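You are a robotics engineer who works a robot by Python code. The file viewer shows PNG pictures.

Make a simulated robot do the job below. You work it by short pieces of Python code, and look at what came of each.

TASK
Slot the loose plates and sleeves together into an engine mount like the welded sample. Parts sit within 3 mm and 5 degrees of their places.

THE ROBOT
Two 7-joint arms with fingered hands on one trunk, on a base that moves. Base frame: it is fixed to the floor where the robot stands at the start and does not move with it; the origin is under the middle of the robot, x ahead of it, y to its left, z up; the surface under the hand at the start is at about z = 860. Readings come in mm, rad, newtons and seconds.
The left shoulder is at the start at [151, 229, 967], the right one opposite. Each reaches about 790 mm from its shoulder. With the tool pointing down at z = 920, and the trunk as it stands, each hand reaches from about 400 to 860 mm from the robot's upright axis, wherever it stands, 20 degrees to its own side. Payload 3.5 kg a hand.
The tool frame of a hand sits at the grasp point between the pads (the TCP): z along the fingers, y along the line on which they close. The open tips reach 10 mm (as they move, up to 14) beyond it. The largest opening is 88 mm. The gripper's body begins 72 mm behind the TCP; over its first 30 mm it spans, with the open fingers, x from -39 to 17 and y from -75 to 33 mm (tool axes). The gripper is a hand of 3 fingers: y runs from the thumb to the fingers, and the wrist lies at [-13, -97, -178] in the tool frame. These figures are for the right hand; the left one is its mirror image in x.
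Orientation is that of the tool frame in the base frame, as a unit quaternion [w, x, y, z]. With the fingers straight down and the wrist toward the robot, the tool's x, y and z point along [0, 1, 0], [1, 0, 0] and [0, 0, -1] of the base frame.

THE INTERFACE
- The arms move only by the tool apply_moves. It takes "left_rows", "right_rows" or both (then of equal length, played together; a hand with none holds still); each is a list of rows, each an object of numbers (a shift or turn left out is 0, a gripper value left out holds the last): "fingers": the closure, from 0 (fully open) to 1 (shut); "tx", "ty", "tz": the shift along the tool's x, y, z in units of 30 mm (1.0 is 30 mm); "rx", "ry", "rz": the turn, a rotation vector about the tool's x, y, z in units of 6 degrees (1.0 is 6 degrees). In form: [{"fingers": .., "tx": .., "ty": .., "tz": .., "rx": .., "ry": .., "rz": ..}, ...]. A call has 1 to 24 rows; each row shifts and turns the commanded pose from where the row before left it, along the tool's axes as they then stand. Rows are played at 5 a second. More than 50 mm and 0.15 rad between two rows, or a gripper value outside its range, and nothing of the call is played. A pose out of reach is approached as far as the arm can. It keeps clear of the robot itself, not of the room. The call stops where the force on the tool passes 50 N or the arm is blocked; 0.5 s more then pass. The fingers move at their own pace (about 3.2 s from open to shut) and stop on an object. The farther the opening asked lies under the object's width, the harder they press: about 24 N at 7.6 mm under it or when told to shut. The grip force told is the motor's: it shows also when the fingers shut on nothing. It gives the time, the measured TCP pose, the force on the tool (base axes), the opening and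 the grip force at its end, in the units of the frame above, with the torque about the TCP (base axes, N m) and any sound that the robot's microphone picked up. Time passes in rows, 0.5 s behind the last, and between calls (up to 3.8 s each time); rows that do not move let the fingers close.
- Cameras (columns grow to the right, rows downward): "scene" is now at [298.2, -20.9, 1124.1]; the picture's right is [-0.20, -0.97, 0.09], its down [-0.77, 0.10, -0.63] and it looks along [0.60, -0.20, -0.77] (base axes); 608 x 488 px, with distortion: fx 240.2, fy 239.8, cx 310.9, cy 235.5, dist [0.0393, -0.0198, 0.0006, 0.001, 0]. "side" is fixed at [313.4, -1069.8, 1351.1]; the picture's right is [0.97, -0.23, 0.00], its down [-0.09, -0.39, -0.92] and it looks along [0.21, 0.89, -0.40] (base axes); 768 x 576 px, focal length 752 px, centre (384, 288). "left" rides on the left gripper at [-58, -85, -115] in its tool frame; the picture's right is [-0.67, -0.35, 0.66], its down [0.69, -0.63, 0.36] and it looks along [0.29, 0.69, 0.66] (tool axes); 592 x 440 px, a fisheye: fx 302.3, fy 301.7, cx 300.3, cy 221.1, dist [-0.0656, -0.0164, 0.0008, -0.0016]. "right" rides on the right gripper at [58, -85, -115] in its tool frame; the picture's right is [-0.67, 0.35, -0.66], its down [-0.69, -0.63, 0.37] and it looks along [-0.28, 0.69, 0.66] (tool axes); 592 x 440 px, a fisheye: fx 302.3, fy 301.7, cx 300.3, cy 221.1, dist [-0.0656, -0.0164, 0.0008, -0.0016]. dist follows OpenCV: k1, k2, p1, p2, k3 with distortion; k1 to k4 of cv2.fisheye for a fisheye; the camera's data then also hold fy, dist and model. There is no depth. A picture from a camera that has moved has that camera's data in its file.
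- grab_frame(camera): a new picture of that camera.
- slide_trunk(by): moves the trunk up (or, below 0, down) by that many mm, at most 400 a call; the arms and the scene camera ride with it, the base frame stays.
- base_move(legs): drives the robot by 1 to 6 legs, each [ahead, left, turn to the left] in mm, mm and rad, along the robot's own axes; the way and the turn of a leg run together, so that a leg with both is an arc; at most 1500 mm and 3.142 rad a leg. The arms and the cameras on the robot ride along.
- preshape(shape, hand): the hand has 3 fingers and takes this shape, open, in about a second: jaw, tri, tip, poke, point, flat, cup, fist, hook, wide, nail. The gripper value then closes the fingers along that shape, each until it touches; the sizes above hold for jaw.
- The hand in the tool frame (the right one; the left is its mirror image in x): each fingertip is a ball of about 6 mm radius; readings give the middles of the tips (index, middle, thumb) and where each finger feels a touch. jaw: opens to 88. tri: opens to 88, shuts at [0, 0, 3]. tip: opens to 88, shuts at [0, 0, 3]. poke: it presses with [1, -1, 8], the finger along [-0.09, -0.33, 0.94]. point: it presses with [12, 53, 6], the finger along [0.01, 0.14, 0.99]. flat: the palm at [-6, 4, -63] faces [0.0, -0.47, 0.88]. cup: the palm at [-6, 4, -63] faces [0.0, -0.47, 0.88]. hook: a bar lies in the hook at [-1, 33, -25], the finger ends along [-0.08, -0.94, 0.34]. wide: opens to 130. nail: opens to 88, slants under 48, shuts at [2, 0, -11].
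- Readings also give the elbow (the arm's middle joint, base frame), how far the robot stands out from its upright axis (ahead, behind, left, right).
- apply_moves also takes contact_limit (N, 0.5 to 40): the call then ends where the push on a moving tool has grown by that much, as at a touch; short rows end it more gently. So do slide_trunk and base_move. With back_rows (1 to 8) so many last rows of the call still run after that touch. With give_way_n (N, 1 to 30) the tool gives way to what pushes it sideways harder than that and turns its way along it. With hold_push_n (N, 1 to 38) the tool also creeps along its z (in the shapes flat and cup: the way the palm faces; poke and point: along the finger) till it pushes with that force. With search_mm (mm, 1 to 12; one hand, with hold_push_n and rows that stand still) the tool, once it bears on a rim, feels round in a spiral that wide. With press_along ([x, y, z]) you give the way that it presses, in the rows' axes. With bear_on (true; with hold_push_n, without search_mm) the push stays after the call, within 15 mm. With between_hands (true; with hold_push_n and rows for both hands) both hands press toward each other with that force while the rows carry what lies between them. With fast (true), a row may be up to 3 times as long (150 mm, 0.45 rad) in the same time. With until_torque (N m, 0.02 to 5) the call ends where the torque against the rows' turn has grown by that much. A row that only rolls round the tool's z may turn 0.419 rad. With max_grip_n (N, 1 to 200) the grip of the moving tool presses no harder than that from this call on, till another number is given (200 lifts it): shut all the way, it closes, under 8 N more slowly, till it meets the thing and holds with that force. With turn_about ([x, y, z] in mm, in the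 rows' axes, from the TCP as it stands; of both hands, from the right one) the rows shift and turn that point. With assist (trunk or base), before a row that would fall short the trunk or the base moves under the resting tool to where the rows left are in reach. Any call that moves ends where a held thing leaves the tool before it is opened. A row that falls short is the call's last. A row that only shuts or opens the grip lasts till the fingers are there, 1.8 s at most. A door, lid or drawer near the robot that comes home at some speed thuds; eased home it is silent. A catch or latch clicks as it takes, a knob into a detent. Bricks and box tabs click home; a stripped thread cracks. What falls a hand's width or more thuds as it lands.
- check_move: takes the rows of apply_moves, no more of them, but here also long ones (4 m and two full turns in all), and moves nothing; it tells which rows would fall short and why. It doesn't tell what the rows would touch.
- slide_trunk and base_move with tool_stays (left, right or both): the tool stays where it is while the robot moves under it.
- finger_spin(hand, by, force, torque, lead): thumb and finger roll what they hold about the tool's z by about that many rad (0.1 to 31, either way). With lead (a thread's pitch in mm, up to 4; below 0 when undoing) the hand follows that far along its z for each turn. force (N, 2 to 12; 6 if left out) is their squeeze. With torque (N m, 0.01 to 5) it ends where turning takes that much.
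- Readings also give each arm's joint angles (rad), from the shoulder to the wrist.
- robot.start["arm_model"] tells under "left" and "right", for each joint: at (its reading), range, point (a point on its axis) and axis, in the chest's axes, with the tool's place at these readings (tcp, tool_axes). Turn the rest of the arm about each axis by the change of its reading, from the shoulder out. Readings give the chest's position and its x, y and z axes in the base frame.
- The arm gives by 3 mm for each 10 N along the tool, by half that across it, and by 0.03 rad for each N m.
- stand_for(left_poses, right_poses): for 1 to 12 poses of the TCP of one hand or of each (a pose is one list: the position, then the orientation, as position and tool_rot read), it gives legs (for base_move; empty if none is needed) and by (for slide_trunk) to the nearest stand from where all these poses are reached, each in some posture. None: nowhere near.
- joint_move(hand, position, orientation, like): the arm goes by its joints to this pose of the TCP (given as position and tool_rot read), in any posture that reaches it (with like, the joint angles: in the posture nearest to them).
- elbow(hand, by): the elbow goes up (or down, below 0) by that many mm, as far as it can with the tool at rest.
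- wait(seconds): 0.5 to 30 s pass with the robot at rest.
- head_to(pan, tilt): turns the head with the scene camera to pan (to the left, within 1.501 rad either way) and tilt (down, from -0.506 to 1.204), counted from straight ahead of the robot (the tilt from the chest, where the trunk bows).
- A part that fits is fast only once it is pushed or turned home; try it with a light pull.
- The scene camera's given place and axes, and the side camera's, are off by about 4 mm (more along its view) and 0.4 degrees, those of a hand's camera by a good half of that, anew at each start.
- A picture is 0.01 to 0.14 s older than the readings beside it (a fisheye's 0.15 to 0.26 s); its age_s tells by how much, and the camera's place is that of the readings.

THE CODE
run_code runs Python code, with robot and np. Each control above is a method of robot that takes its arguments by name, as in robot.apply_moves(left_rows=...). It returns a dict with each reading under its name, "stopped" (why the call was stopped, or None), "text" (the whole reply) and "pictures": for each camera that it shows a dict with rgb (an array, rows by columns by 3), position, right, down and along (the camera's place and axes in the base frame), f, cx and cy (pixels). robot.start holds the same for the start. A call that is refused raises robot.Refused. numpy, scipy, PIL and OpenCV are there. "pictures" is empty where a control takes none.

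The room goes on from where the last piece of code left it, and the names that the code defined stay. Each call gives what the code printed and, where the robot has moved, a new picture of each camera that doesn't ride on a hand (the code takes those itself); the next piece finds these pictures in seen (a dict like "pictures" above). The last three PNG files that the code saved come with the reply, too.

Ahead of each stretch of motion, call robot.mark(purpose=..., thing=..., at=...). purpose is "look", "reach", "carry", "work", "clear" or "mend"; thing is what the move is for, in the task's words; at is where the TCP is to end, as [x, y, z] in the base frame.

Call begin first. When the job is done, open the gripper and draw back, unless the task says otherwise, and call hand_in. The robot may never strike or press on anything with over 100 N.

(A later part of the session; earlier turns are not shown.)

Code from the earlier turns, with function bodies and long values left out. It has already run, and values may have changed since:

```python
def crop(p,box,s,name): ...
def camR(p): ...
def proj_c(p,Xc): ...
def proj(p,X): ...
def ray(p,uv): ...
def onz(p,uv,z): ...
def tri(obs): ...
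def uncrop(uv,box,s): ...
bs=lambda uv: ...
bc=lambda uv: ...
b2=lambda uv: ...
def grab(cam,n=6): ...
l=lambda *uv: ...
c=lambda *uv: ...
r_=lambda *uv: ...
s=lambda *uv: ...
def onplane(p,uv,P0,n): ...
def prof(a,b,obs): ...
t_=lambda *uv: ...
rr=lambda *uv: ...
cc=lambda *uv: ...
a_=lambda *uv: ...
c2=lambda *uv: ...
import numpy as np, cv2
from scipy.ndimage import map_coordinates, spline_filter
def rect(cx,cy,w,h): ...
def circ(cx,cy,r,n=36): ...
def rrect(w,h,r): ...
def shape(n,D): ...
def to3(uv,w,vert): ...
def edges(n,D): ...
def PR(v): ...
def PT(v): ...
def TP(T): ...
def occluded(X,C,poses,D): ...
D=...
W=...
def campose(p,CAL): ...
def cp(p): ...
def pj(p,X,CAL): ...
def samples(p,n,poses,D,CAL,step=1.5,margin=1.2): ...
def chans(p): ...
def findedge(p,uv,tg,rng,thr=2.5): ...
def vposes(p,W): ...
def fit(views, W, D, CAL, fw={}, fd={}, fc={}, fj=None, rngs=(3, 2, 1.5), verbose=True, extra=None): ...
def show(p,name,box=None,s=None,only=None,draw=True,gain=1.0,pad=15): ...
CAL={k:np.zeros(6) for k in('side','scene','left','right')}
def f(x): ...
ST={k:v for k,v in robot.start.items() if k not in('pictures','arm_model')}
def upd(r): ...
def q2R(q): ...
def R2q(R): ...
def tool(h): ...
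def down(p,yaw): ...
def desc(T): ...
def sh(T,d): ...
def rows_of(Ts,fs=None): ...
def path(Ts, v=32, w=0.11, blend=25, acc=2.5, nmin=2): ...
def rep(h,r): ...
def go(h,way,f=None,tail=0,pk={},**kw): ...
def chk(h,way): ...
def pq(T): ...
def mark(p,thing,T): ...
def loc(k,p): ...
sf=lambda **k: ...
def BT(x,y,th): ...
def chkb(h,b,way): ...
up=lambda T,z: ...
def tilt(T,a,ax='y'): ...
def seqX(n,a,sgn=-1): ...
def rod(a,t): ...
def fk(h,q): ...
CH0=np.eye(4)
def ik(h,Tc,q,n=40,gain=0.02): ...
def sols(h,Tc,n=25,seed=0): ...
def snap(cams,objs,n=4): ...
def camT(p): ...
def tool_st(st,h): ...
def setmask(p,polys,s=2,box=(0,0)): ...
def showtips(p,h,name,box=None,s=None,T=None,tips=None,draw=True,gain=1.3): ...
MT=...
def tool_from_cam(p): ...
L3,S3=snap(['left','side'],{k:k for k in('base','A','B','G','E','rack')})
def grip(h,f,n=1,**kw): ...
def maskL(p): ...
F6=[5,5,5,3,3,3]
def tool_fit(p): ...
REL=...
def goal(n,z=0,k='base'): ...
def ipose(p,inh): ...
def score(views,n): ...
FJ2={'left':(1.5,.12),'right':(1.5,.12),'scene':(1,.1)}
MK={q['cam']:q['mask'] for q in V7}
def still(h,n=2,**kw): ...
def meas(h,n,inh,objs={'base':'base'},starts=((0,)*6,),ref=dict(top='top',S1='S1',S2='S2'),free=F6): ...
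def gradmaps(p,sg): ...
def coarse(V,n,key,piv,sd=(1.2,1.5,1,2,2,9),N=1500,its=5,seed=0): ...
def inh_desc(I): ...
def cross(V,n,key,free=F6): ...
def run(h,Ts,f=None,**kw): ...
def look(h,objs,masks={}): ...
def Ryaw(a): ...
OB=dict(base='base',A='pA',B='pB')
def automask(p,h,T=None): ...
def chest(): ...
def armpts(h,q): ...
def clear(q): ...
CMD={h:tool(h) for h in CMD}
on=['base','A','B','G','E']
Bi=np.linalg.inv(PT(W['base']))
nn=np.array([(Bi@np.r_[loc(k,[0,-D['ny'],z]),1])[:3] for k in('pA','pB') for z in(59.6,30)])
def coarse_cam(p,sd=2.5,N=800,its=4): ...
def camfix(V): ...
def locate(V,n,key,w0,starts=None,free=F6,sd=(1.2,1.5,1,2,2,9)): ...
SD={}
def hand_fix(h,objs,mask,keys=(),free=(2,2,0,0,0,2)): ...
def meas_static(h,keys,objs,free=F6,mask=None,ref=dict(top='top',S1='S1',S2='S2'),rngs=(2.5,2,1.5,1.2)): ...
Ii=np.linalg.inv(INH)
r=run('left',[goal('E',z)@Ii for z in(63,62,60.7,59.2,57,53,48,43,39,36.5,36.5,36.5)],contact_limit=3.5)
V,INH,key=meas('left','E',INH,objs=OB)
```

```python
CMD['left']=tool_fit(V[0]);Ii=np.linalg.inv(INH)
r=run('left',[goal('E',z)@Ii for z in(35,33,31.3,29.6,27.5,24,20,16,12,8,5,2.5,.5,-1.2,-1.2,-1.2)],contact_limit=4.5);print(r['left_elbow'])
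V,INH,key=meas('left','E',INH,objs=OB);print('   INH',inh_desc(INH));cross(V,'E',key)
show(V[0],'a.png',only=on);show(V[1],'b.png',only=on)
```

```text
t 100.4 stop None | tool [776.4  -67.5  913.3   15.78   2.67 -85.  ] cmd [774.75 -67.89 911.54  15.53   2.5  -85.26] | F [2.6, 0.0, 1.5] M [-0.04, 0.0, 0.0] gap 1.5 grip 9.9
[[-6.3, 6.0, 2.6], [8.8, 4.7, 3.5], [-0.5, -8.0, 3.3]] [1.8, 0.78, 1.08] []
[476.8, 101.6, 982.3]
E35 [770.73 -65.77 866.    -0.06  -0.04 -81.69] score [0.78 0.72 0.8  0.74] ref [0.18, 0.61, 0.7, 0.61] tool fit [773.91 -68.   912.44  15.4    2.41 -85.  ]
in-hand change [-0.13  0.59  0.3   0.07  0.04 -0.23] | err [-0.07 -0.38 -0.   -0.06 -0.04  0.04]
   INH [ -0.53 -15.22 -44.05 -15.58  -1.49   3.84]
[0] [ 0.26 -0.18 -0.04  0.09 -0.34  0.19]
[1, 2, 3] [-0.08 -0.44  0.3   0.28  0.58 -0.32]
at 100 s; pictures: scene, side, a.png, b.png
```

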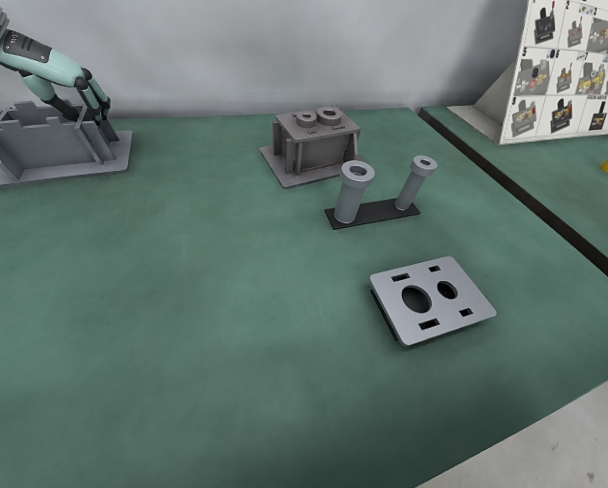

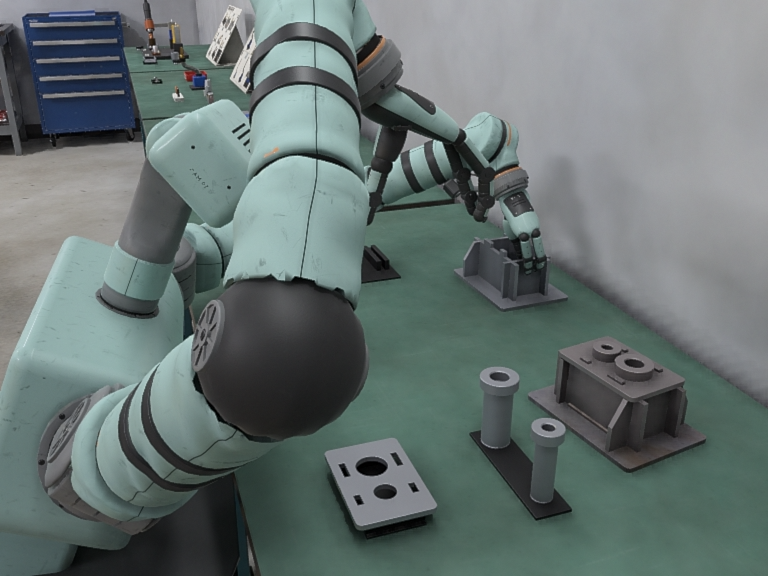

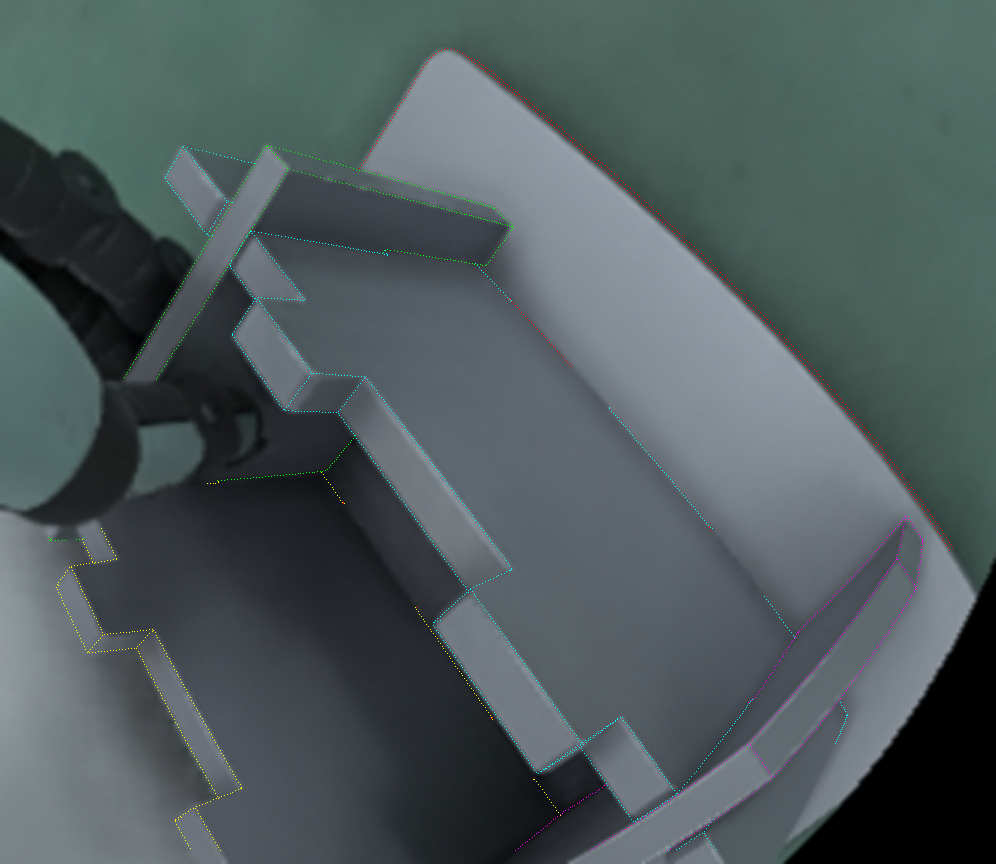

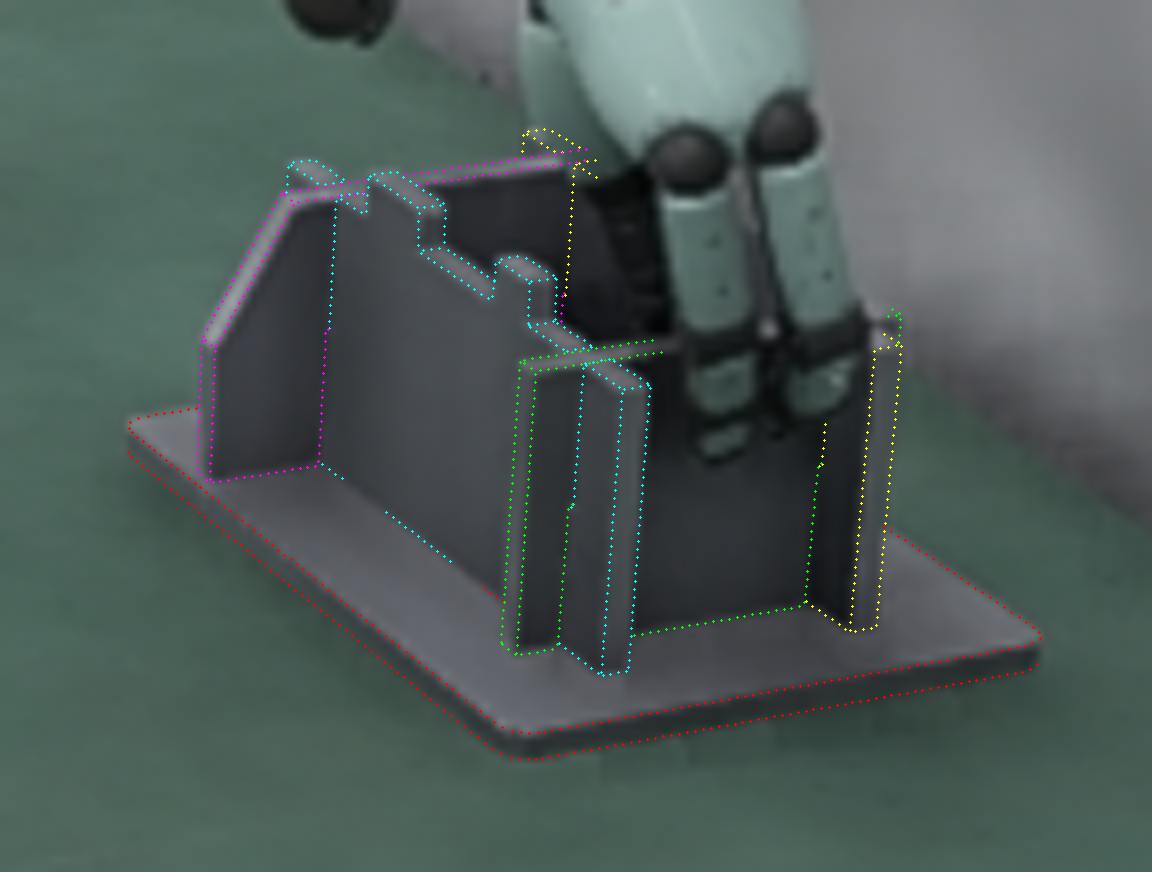

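```python
mark('clear','end plate',up(CMD['left'],70))
r=grip('left',0.74,1)
W['pE']=W[key].copy();OB['E']='pE'
MKo=dict(MK,left=L3['mask']|MK['left'])
V=meas_static('left',['pA','pB','pG','pE'],OB,mask=MKo);VE=V
CMD['left']=tool_fit(V[0]);CMD['right']=tool('right')
gT=down(loc('top',[0,0,6]),W['top'][5]);pT=down(loc('base',[0,0,66]),W['base'][5])
short=lambda t:t.replace('right hand would fall short: ','').replace('left hand would fall short: ','').split('; no clear')[0].split('; anot')[0].replace(' (1 is at the shoulder)','')[:95]
for b in[(45,80,.1),(50,0,.1),(55,-50,.1),(50,0,.3),(50,-50,.3),(55,-100,.3),(50,-100,.5),(50,-50,0),(-60,-277,0),(-60,-200,0.1),(0,-100,.3)]:
    print(b,short(chkb('right',b,[up(gT,60),gT,up(gT,40)])),'|',short(chkb('right',b,[up(pT,30),pT,up(pT,90)])))
for b in[(-40,-500,0),(-80,-480,0),(-100,-400,0),(0,-600,0),(58,-277,0),(-60,-277,-.3)]:
    print('L',b,short(chkb('left',b,[up(gT,60),gT,up(gT,40)])))
```

```text
t 102.2 stop None | tool [774.6  -68.   913.5   15.64   2.57 -85.13] cmd [774.75 -67.89 911.54  15.53   2.5  -85.26] | F [-0.5, -0.6, 0.4] M [0.03, 0.01, 0.01] gap 23.2 grip 0.1
A [791.73 -12.76 866.6    0.13  -0.88   8.13] [0.55 0.72 0.62 0.67] ('err', array([-0.1 ,  0.14,  0.6 ,  0.13, -0.88, -0.14]))
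B [736.   -20.58 866.54   0.14  -0.15   8.18] [0.73 0.8  0.7  0.63] ('err', array([-0.38,  0.41,  0.54,  0.14, -0.15, -0.09]))
G [756.33  32.31 866.34   0.11   0.4  -81.97] [0.83 0.74 0.69 0.57] ('err', array([ 0.42, -0.65,  0.34,  0.11,  0.4 , -0.23]))
E [770.33 -66.02 866.09   0.15  -0.09 -81.79] [0.75 0.73 0.88 0.72] ('err', array([ 0.12, -0.81,  0.09,  0.15, -0.09, -0.06]))
tool fit [772.92 -68.87 912.05  15.45   2.68 -85.19]
(45, 80, 0.1) row 1, 2, 3 (row 1: joint 1, 7 at its end; short by 403.0 mm and 0.0 rad | every row is in reach
(50, 0, 0.1) row 1, 2, 3 (row 1: joint 1, 7 at its end; short by 315.0 mm and 0.0 rad | every row is in reach
(55, -50, 0.1) row 1, 2, 3 (row 1: joint 1, 7 at its end; short by 242.0 mm and 0.0 rad | every row is in reach
(50, 0, 0.3) row 1, 2, 3 (row 1: joint 1, 7 at its end; short by 411.0 mm and 0.175 rad | every row is in reach
(50, -50, 0.3) row 1, 2, 3 (row 1: joint 1, 7 at its end; short by 346.0 mm and 0.157 rad | every row is in reach
(55, -100, 0.3) row 1, 2, 3 (row 1: joint 1, 7 at its end; short by 280.0 mm and 0.14 rad | every row is in reach
(50, -100, 0.5) row 1, 2, 3 (row 1: joint 1, 7 at its end; short by 385.0 mm and 0.314 rad | every row is in reach
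(50, -50, 0) row 1, 2, 3 (row 1: joint 1, 7 at its end; short by 194.0 mm and 0.07 rad | every row is in reach
(-60, -277, 0) every row is in reach | row 1, 2, 3 (row 1: joint 7 at its end; short by 228.0 mm and 0.052 rad
(-60, -200, 0.1) every row is in reach | row 1, 2, 3 (row 1: joint 7 at its end; short by 136.0 mm and 0.0 rad
(0, -100, 0.3) row 1, 2, 3 (row 1: joint 1, 7 at its end; short by 275.0 mm and 0.14 rad | every row is in reach
L (-40, -500, 0) every row is in reach
L (-80, -480, 0) every row is in reach
L (-100, -400, 0) every row is in reach
L (0, -600, 0) every row is in reach
L (58, -277, 0) row 1, 2, 3 (row 1: the arm would meet the robot's body; short by 23.0 mm and 0.07 rad; the las
L (-60, -277, -0.3) every row is in reach
at 102 s; pictures: scene, side
```

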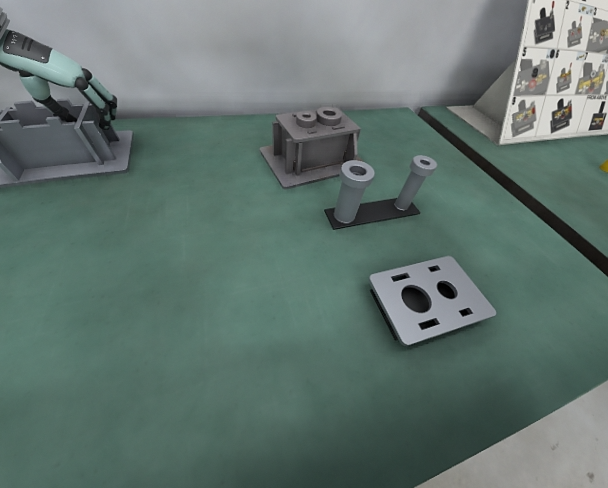

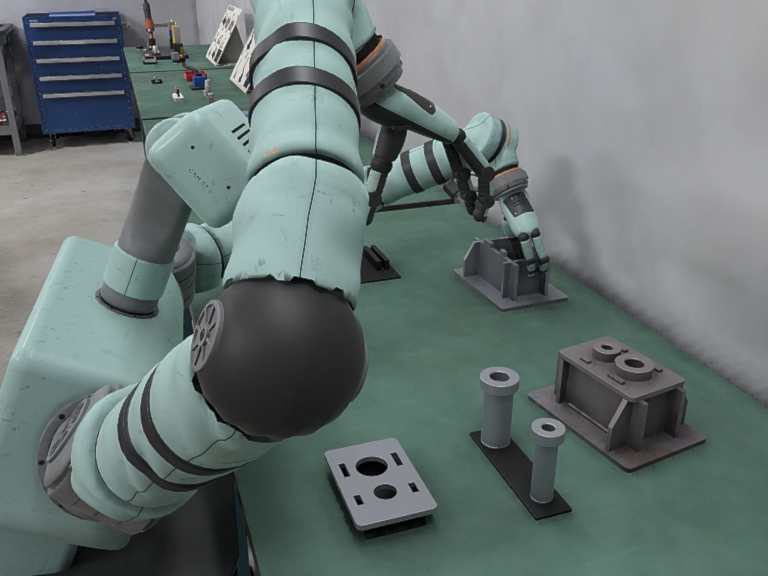

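```python
for b in[(50,-50,0),(50,0,0),(50,-50,.1),(50,0,.1),(45,50,0.)]:
    o=[]
    for n in('S1','S2'):
        o.append([y for y in(0,-15,-30,-45,-60,-75,-90) if chkb('right',b,[down(loc(n,[0,0,60]),y),down(loc(n,[0,0,8]),y),down(loc(n,[0,0,85]),y)]).startswith('every')])
    for n in('S1','S2'):
        o.append([y for y in(30,15,0,-15,-30,-45) if chkb('right',b,[down(loc('base',[0,REL[n][1],160]),y),down(loc('base',[0,REL[n][1],74]),y)]).startswith('every')])
    print(b,o)
qR=ST['right_joint angles']
for b in[(-60,-277,0),(-90,-277,0),(-60,-220,0),(-100,-220,0),(-30,-277,0),(-40,-330,0)]:
    Ci=np.linalg.inv(BT(*b)@CH0);q,e,m,s_,_=ik('right',Ci@up(gT,30),qR,gain=0.004,n=60);print(b,q,round(e,1),short(chkb('right',b,[up(gT,60),gT,up(gT,40)])))
for b in[(50,-50,0),(50,0,0),(45,50,0)]:
    Ci=np.linalg.inv(BT(*b)@CH0);q,e,m,s_,_=ik('right',Ci@up(pT,20),qR,gain=0.004,n=60);print(b,q,round(e,1))
```

```text
(50, -50, 0) [[-15, -30, -45, -60, -75, -90], [-30, -45, -60, -75, -90], [0], [0, -15]]
(50, 0, 0) [[-30, -45, -60, -75, -90], [-45, -60, -75, -90], [15, 0, -15], [0, -15, -30]]
(50, -50, 0.1) [[-15, -30, -45, -60], [-45], [15, 0, -15], [15, 0, -15, -30]]
(50, 0, 0.1) [[-30, -45], [], [15, 0, -15, -30, -45], [15, 0, -15, -30, -45]]
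(45, 50, 0.0) [[-30, -45, -60, -75, -90], [-60, -75, -90], [0, -15, -30], [0, -15, -30, -45]]
(-60, -277, 0) [ 2.05  1.61 -1.11  2.33 -2.17  1.68 -2.49] 0.0 every row is in reach
(-90, -277, 0) [ 2.07  1.56 -1.17  2.23 -2.19  1.64 -2.53] 0.0 every row is in reach
(-60, -220, 0) [ 1.98  1.82 -1.09  2.31 -2.05  1.53 -2.64] 0.0 every row is in reach
(-100, -220, 0) [ 2.02  1.72 -1.18  2.17 -2.08  1.52 -2.68] 0.0 every row is in reach
(-30, -277, 0) [ 2.04  1.66 -1.05  2.43 -2.14  1.71 -2.45] 0.0 every row is in reach
(-40, -330, 0) [ 2.16  1.44 -1.15  2.38 -2.24  1.81 -2.34] 0.0 every row is in reach
(50, -50, 0) [ 2.38  0.53 -1.49  0.95 -2.07  1.5  -2.74] 0.0
(50, 0, 0) [ 2.36  0.7  -1.49  1.12 -2.07  1.49 -2.74] 0.0
(45, 50, 0) [ 2.33  0.83 -1.47  1.2  -2.07  1.48 -2.78] 0.0
at 102 s; pictures: scene, side
```

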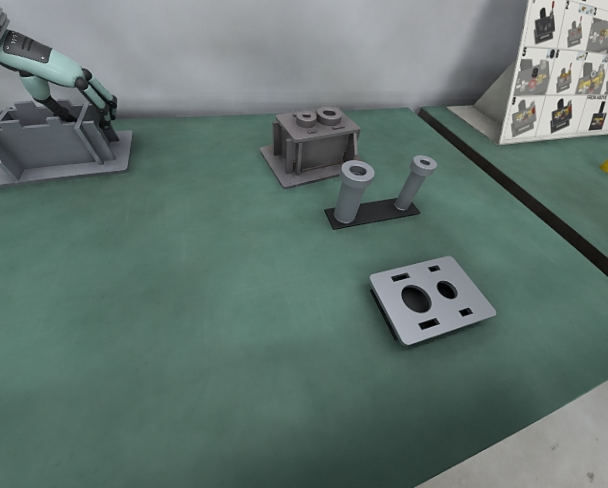

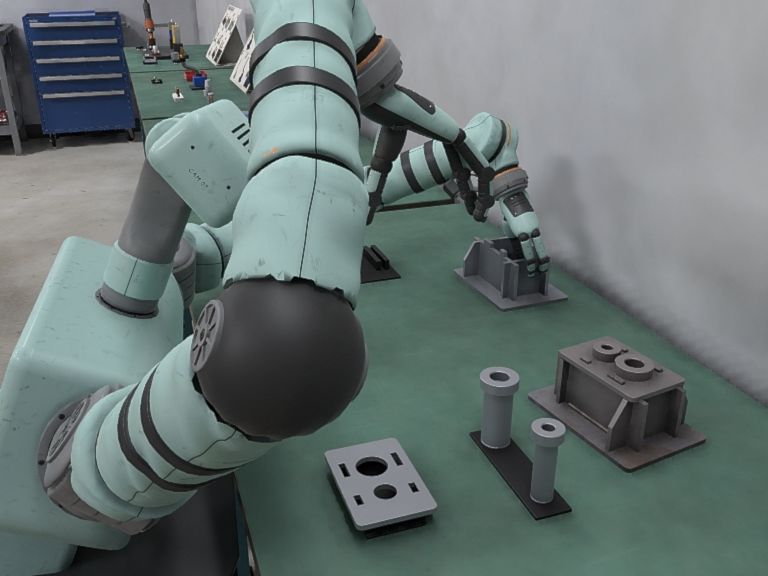

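```python
park=tilt(down([628,-57,1005],-62),12)
mark('clear','end plate',park)
r=go('left',[up(CMD['left'],66),park],pk=dict(v=28,blend=20));print(r['left_joint angles'],r['left_elbow'])
assert r['stopped'] is None
gT=down(loc('top',[0,-1.2,3.5]),W['top'][5])
mark('reach','top plate',gT)
r=upd(robot.base_move(legs=[[-128,27,0]]));CMD={h:tool(h) for h in CMD};rep('right',r);print(r['robot x, y, heading'])
way=[up(gT,70),up(gT,28)]
t=robot.check_move(right_rows=rows_of(path([CMD['right']]+way+[gT])))['text'];print(t);assert t.startswith('every')
r=go('right',way,pk=dict(v=30,blend=30,acc=3),tail=2);print(r['right_joint angles'],r['right_elbow'])
REF=dict(OB,top='top',S1='S1',S2='S2')
p=hand_fix('right',REF,MK['right']);print(desc(gT));pT0=p
Sx,Cx=snap(['side','scene'],REF)
fit([Cx],W,D,CAL,{},{},{},fj=FJ2,rngs=(3,2,1.5),verbose=False)
showtips(p,'right','a.png',(0,0,592,440),2,T=tool_fit(p));showtips(Sx,'right','b.png',(280,340,480,560),5,T=tool_fit(p));showtips(Cx,'right','c.png',(300,110,500,290),5,T=tool_fit(p))
```

```text
t 104.6 stop None | tool [ 629.6   -56.9  1003.5    12.31    0.04  -62.29] cmd [ 628.  -57. 1005.   12.    0.  -62.] | F [-0.9, -0.4, -0.6] M [0.0, -0.01, -0.02] gap 23.0 grip 0.1
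[1.941, 1.482, -0.805, 1.773, 2.412, -1.688, 0.236] [381.9, 189.3, 1032.9]
t 106.5 stop None | tool [ 359.9  -446.5  1148.9     0.      0.32    0.  ] cmd [ 359.9  -446.5  1148.9     0.      0.32    0.  ] | F [0.3, 0.4, 0.1] M [0.0, 0.04, -0.01] gap 87.8 grip 0.1
[-65.0, -256.3, -0.002]
every row is in reach
right fingertips at the last pose, as now bent (base frame): [[489.0, -471.0, 881.0], [492.0, -485.0, 880.0], [391.0, -487.0, 882.0]]
t 109.9 stop None | tool [ 440.6  -483.5   909.6    -0.26   -0.23    6.32] cmd [ 441.69 -481.78  907.78    0.      0.      6.09] | F [-0.2, -1.1, -0.1] M [-0.01, 0.01, -0.01] gap 87.8 grip 0.2
[2.08, 1.712, -1.159, 2.335, -2.114, 1.604, -2.546] [196.5, -748.1, 1051.0]
tool fit [ 440.6  -483.31  908.13   -0.23   -0.01    6.22] cam [ 438.11 -484.53  910.16   -0.23   -0.15    6.27] {'base': array([0]), 'A': array([0]), 'B': array([0]), 'G': array([0]), 'E': array([0]), 'top': array([0.82]), 'S1': array([0.72]), 'S2': array([0.63])}
[ 441.69 -481.78  879.78    0.      0.      6.09]
at 110 s; pictures: scene, side, a.png, b.png, c.png
```

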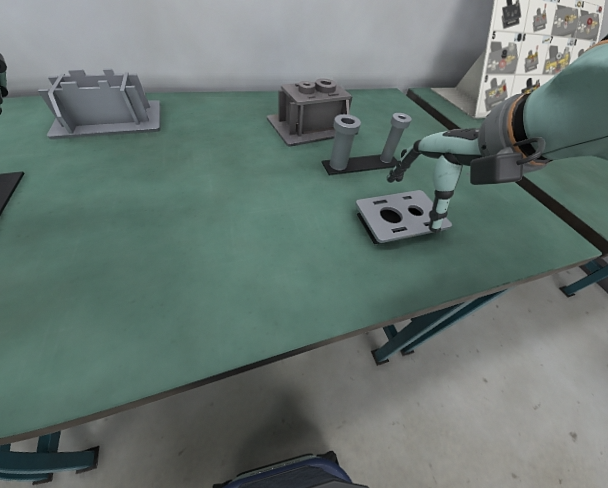

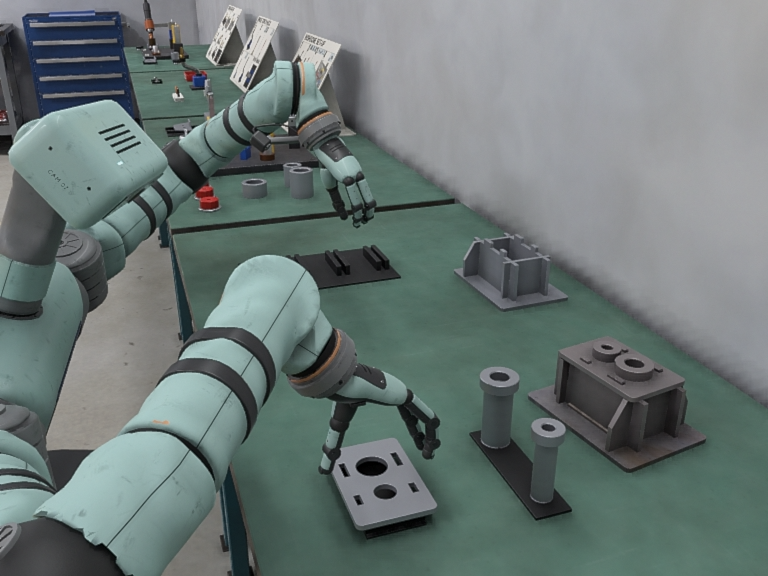

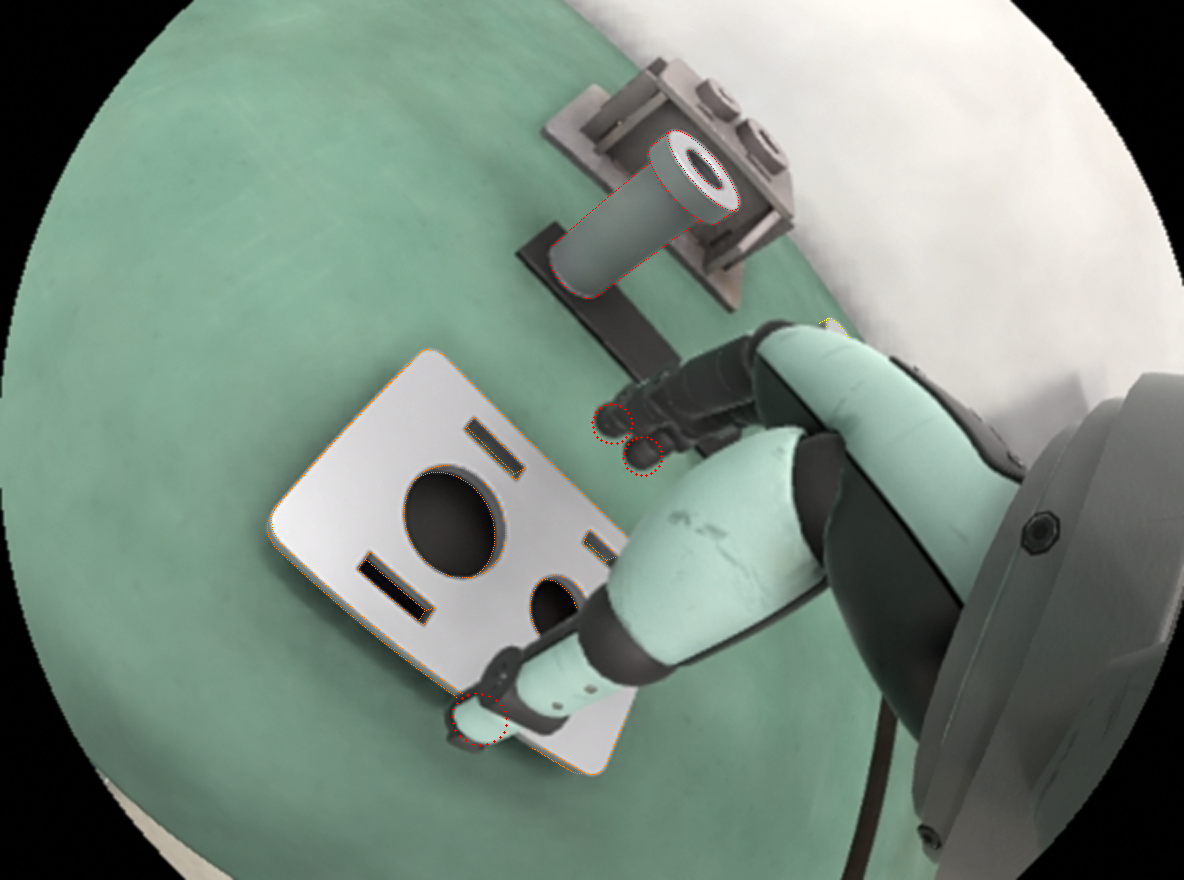

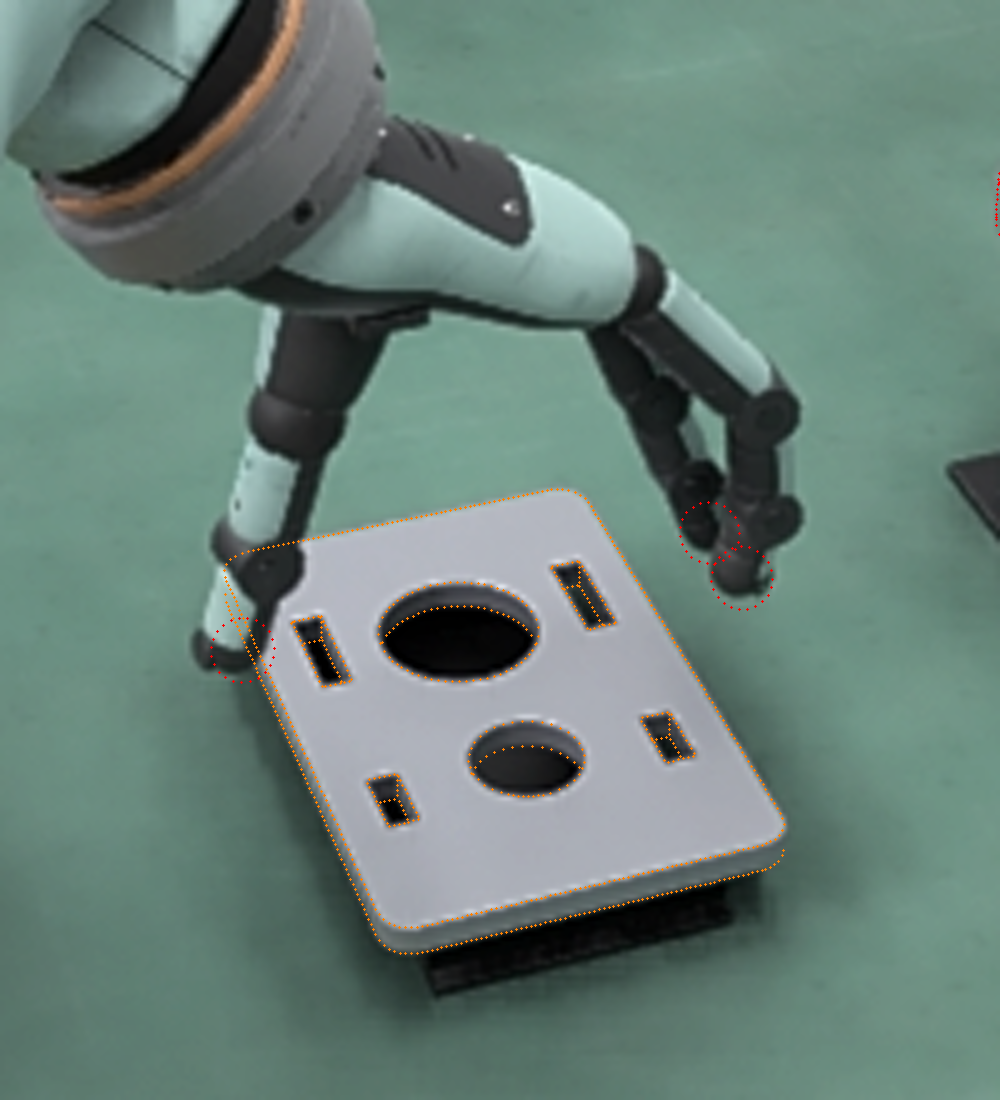

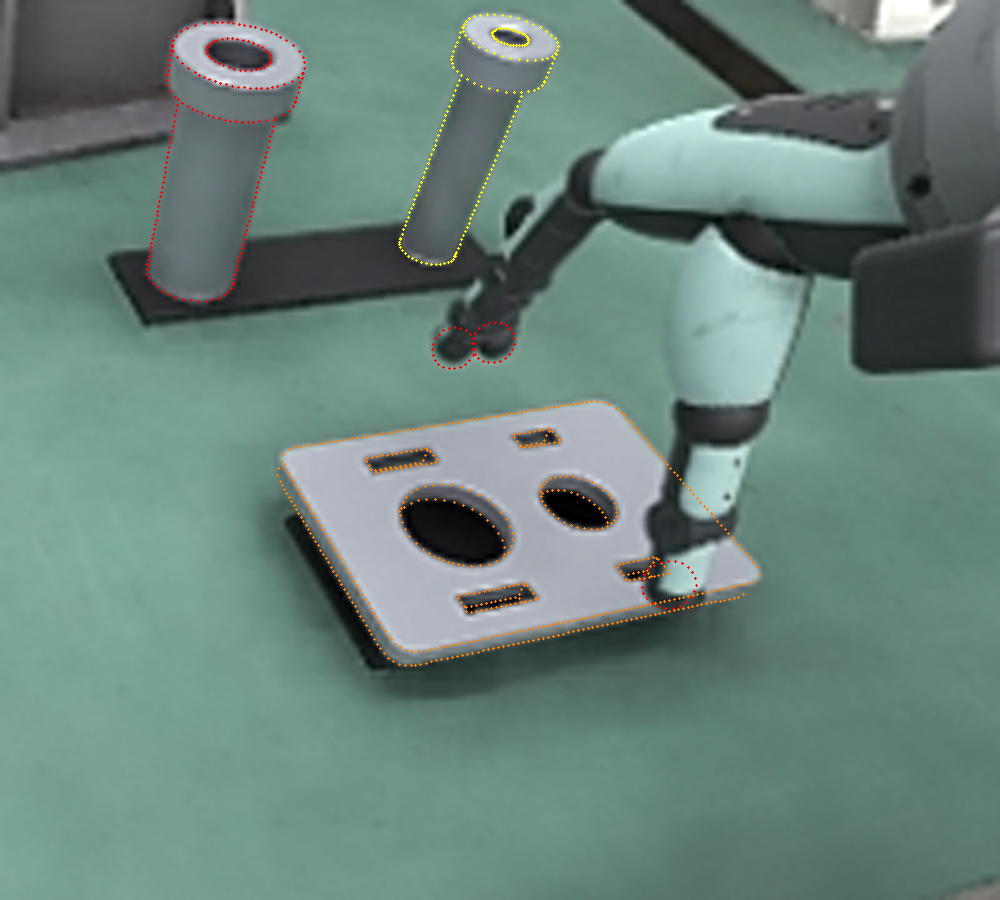

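```python
Ti=np.linalg.inv(tool_fit(p))
for nm,a,b,c_ in[('index',(611,419),(700,524),(453,343)),('middle',(641,451),(738,568),(492,338)),('thumb',(477,720),(232,645),(672,582))]:
    X,e=tri([(cp(p),uncrop(a,(0,0),2)),(cp(Sx),uncrop(b,(280,340),5)),(cp(Cx),uncrop(c_,(300,110),5))]);print(nm,(Ti@np.r_[X,1])[:3],e)
print(ST['right_fingertips'])
```

```text
index [ 7.63 47.84  0.13] [array([0.3, 0.4]), array([ 0.4, -0.6]), array([-0.1,  0.5])]
middle [-7.26 49.58  1.52] [array([0.7, 0.1]), array([-0. , -0.2]), array([-0.2,  0.3])]
thumb [  0.78 -50.46   0.03] [array([0.3, 0.8]), array([ 0.6, -0.5]), array([-0.1,  0.5])]
[[6.1, 48.9, 2.1], [-8.8, 49.8, 3.0], [0.0, -49.3, 1.5]]
at 110 s; pictures: none, as the robot has not moved
```

```python
MT['right'][:3,3]-=[1.2,-.8,-1.2]
gT=down(loc('top',[0.3,-1.0,3.2]),W['top'][5])
CMD['right']=tool_fit(p)
r=go('right',[up(gT,15),gT],pk=dict(v=7),tail=2,contact_limit=4);print(r['right_joint angles'])
p=hand_fix('right',REF,MK['right']);print(desc(gT));print(TP(np.linalg.inv(gT)@tool_fit(p)))
Sx,Cx=snap(['side','scene'],REF)
showtips(p,'right','a.png',(120,100,420,400),3,T=tool_fit(p));showtips(Sx,'right','b.png',(300,400,470,560),6,T=tool_fit(p))
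```

```text
t 112.2 stop None | tool [ 443.5  -480.3   880.5     0.23   -0.26    6.  ] cmd [ 441.96 -481.55  879.48   -0.      0.      6.09] | F [0.4, 0.2, 0.3] M [-0.01, 0.03, 0.01] gap 87.8 grip 0.1
[2.007, 1.707, -1.182, 2.374, -2.171, 1.529, -2.463]
tool fit [ 441.6  -480.22  880.87    0.26   -0.05    5.8 ] cam [ 441.07 -479.96  882.56    0.11   -0.12    5.95] {'base': array([0]), 'A': array([0]), 'B': array([0]), 'G': array([0]), 'E': array([0]), 'top': array([0.8]), 'S1': array([0.72]), 'S2': array([0.71])}
[ 441.96 -481.55  879.48    0.      0.      6.09]
[ 1.36 -0.22 -1.39 -0.05  0.26  0.28]
at 112 s; pictures: scene, side, a.png, b.png
```

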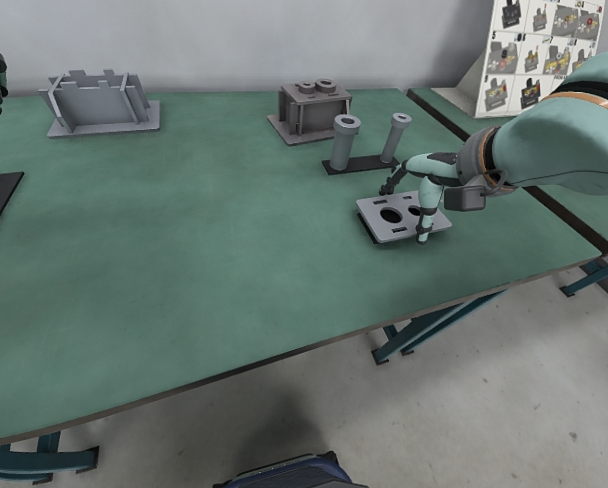

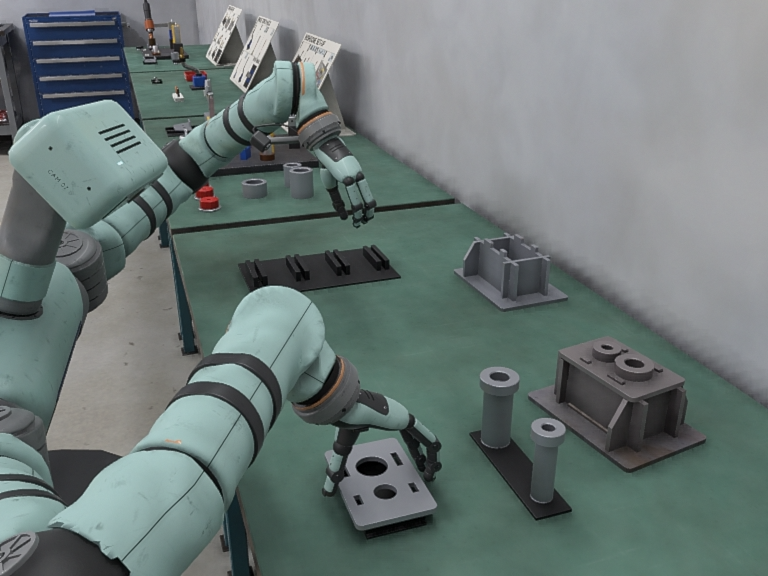

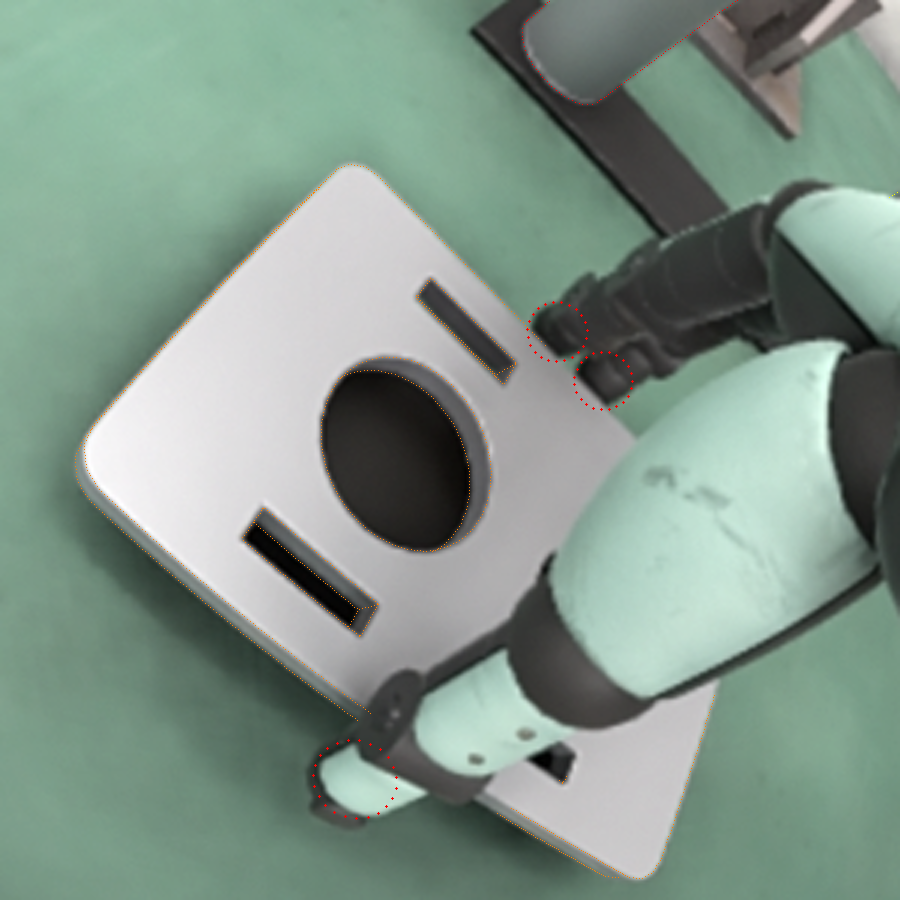

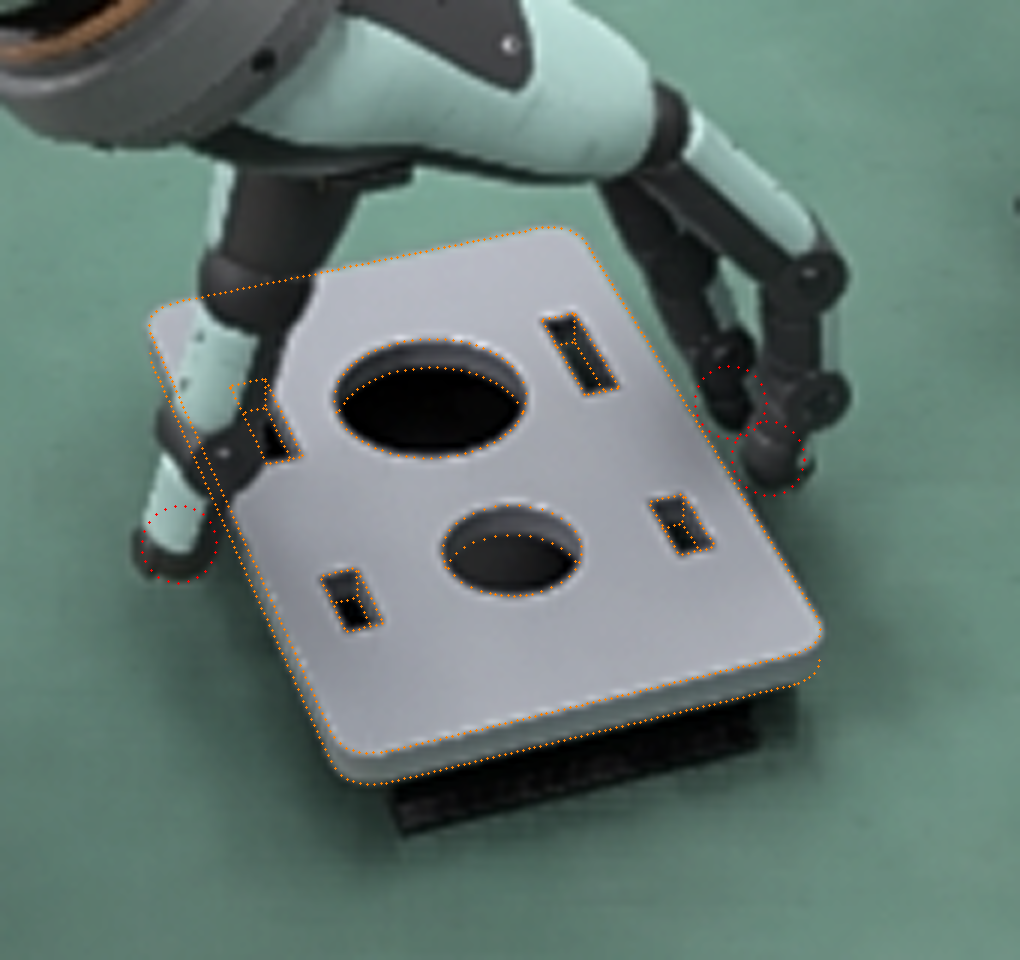

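```python
CMD['right']=tool_fit(p)
r=run('right',[gT]*5,f=[None,None,1.0,1.0,1.0],max_grip_n=16);print(r.get('right_touch'))
setmask(p,[[(1184,370),(950,380),(780,310),(580,410),(590,470),(630,495),(660,500),(570,610),(440,700),(455,760),(570,740),(680,680),(830,600),(920,740),(920,880),(1184,880)]]);MK['right']=p['mask']
W['topg']=W['top'].copy()
p,Sx,Cx=Vx=snap(['right','side','scene'],dict(OB,top='topg',S1='S1',S2='S2'));p['mask']=MK['right']
for q in Vx[1:]:q['mask']=automask(q,'right')
camfix(Vx);fit(Vx,W,D,CAL,{'topg':F6},{},{},fj=FJ2,rngs=(3,2,1.5,1.2));print(W['top'],desc(tool_fit(p)))
showtips(p,'right','a.png',(120,100,420,400),3,T=tool_fit(p));showtips(Sx,'right','b.png',(300,400,470,560),6,T=tool_fit(p))
```

```text
t 114.2 stop None | tool [ 444.1  -481.6   878.9     0.33    0.14    6.32] cmd [ 441.96 -481.55  879.48    0.      0.      6.09] | F [0.8, -0.8, 1.3] M [-0.03, -0.01, 0.0] gap 74.4 grip 16.2
[[4.7, 42.1, 2.6], [-8.7, 43.3, 3.0], [0.3, -45.2, 3.1]] [-0.21, -0.06, 0.12] []
[[4.7, 39.1, 1.2], [-8.5, 38.4, 3.6], [1.2, -41.2, -2.3]]
 | right: top 785/0.18 S1 254/0.27 S2 113/0.23 | side: base 189/0.11 A 136/0.18 B 128/0.18 G 105/0.14 E 142/0.14 top 371/0.12 S1 215/0.16 S2 188/0.12 | scene: base 202/0.19 A 152/0.21 B 236/0.16 G 98/0.10 E 88/0.20 top 310/0.10 S1 161/0.16 S2 165/0.16
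topg [ 441.86 -480.56  876.28   -0.02   -0.      5.89] +- [0.06 0.1  0.09 0.06 0.07 0.05]
[ 441.56 -480.59  876.28    0.      0.      6.09] [ 442.02 -481.24  880.01    0.27    0.17    6.23]
at 114 s; pictures: scene, side, a.png, b.png
```

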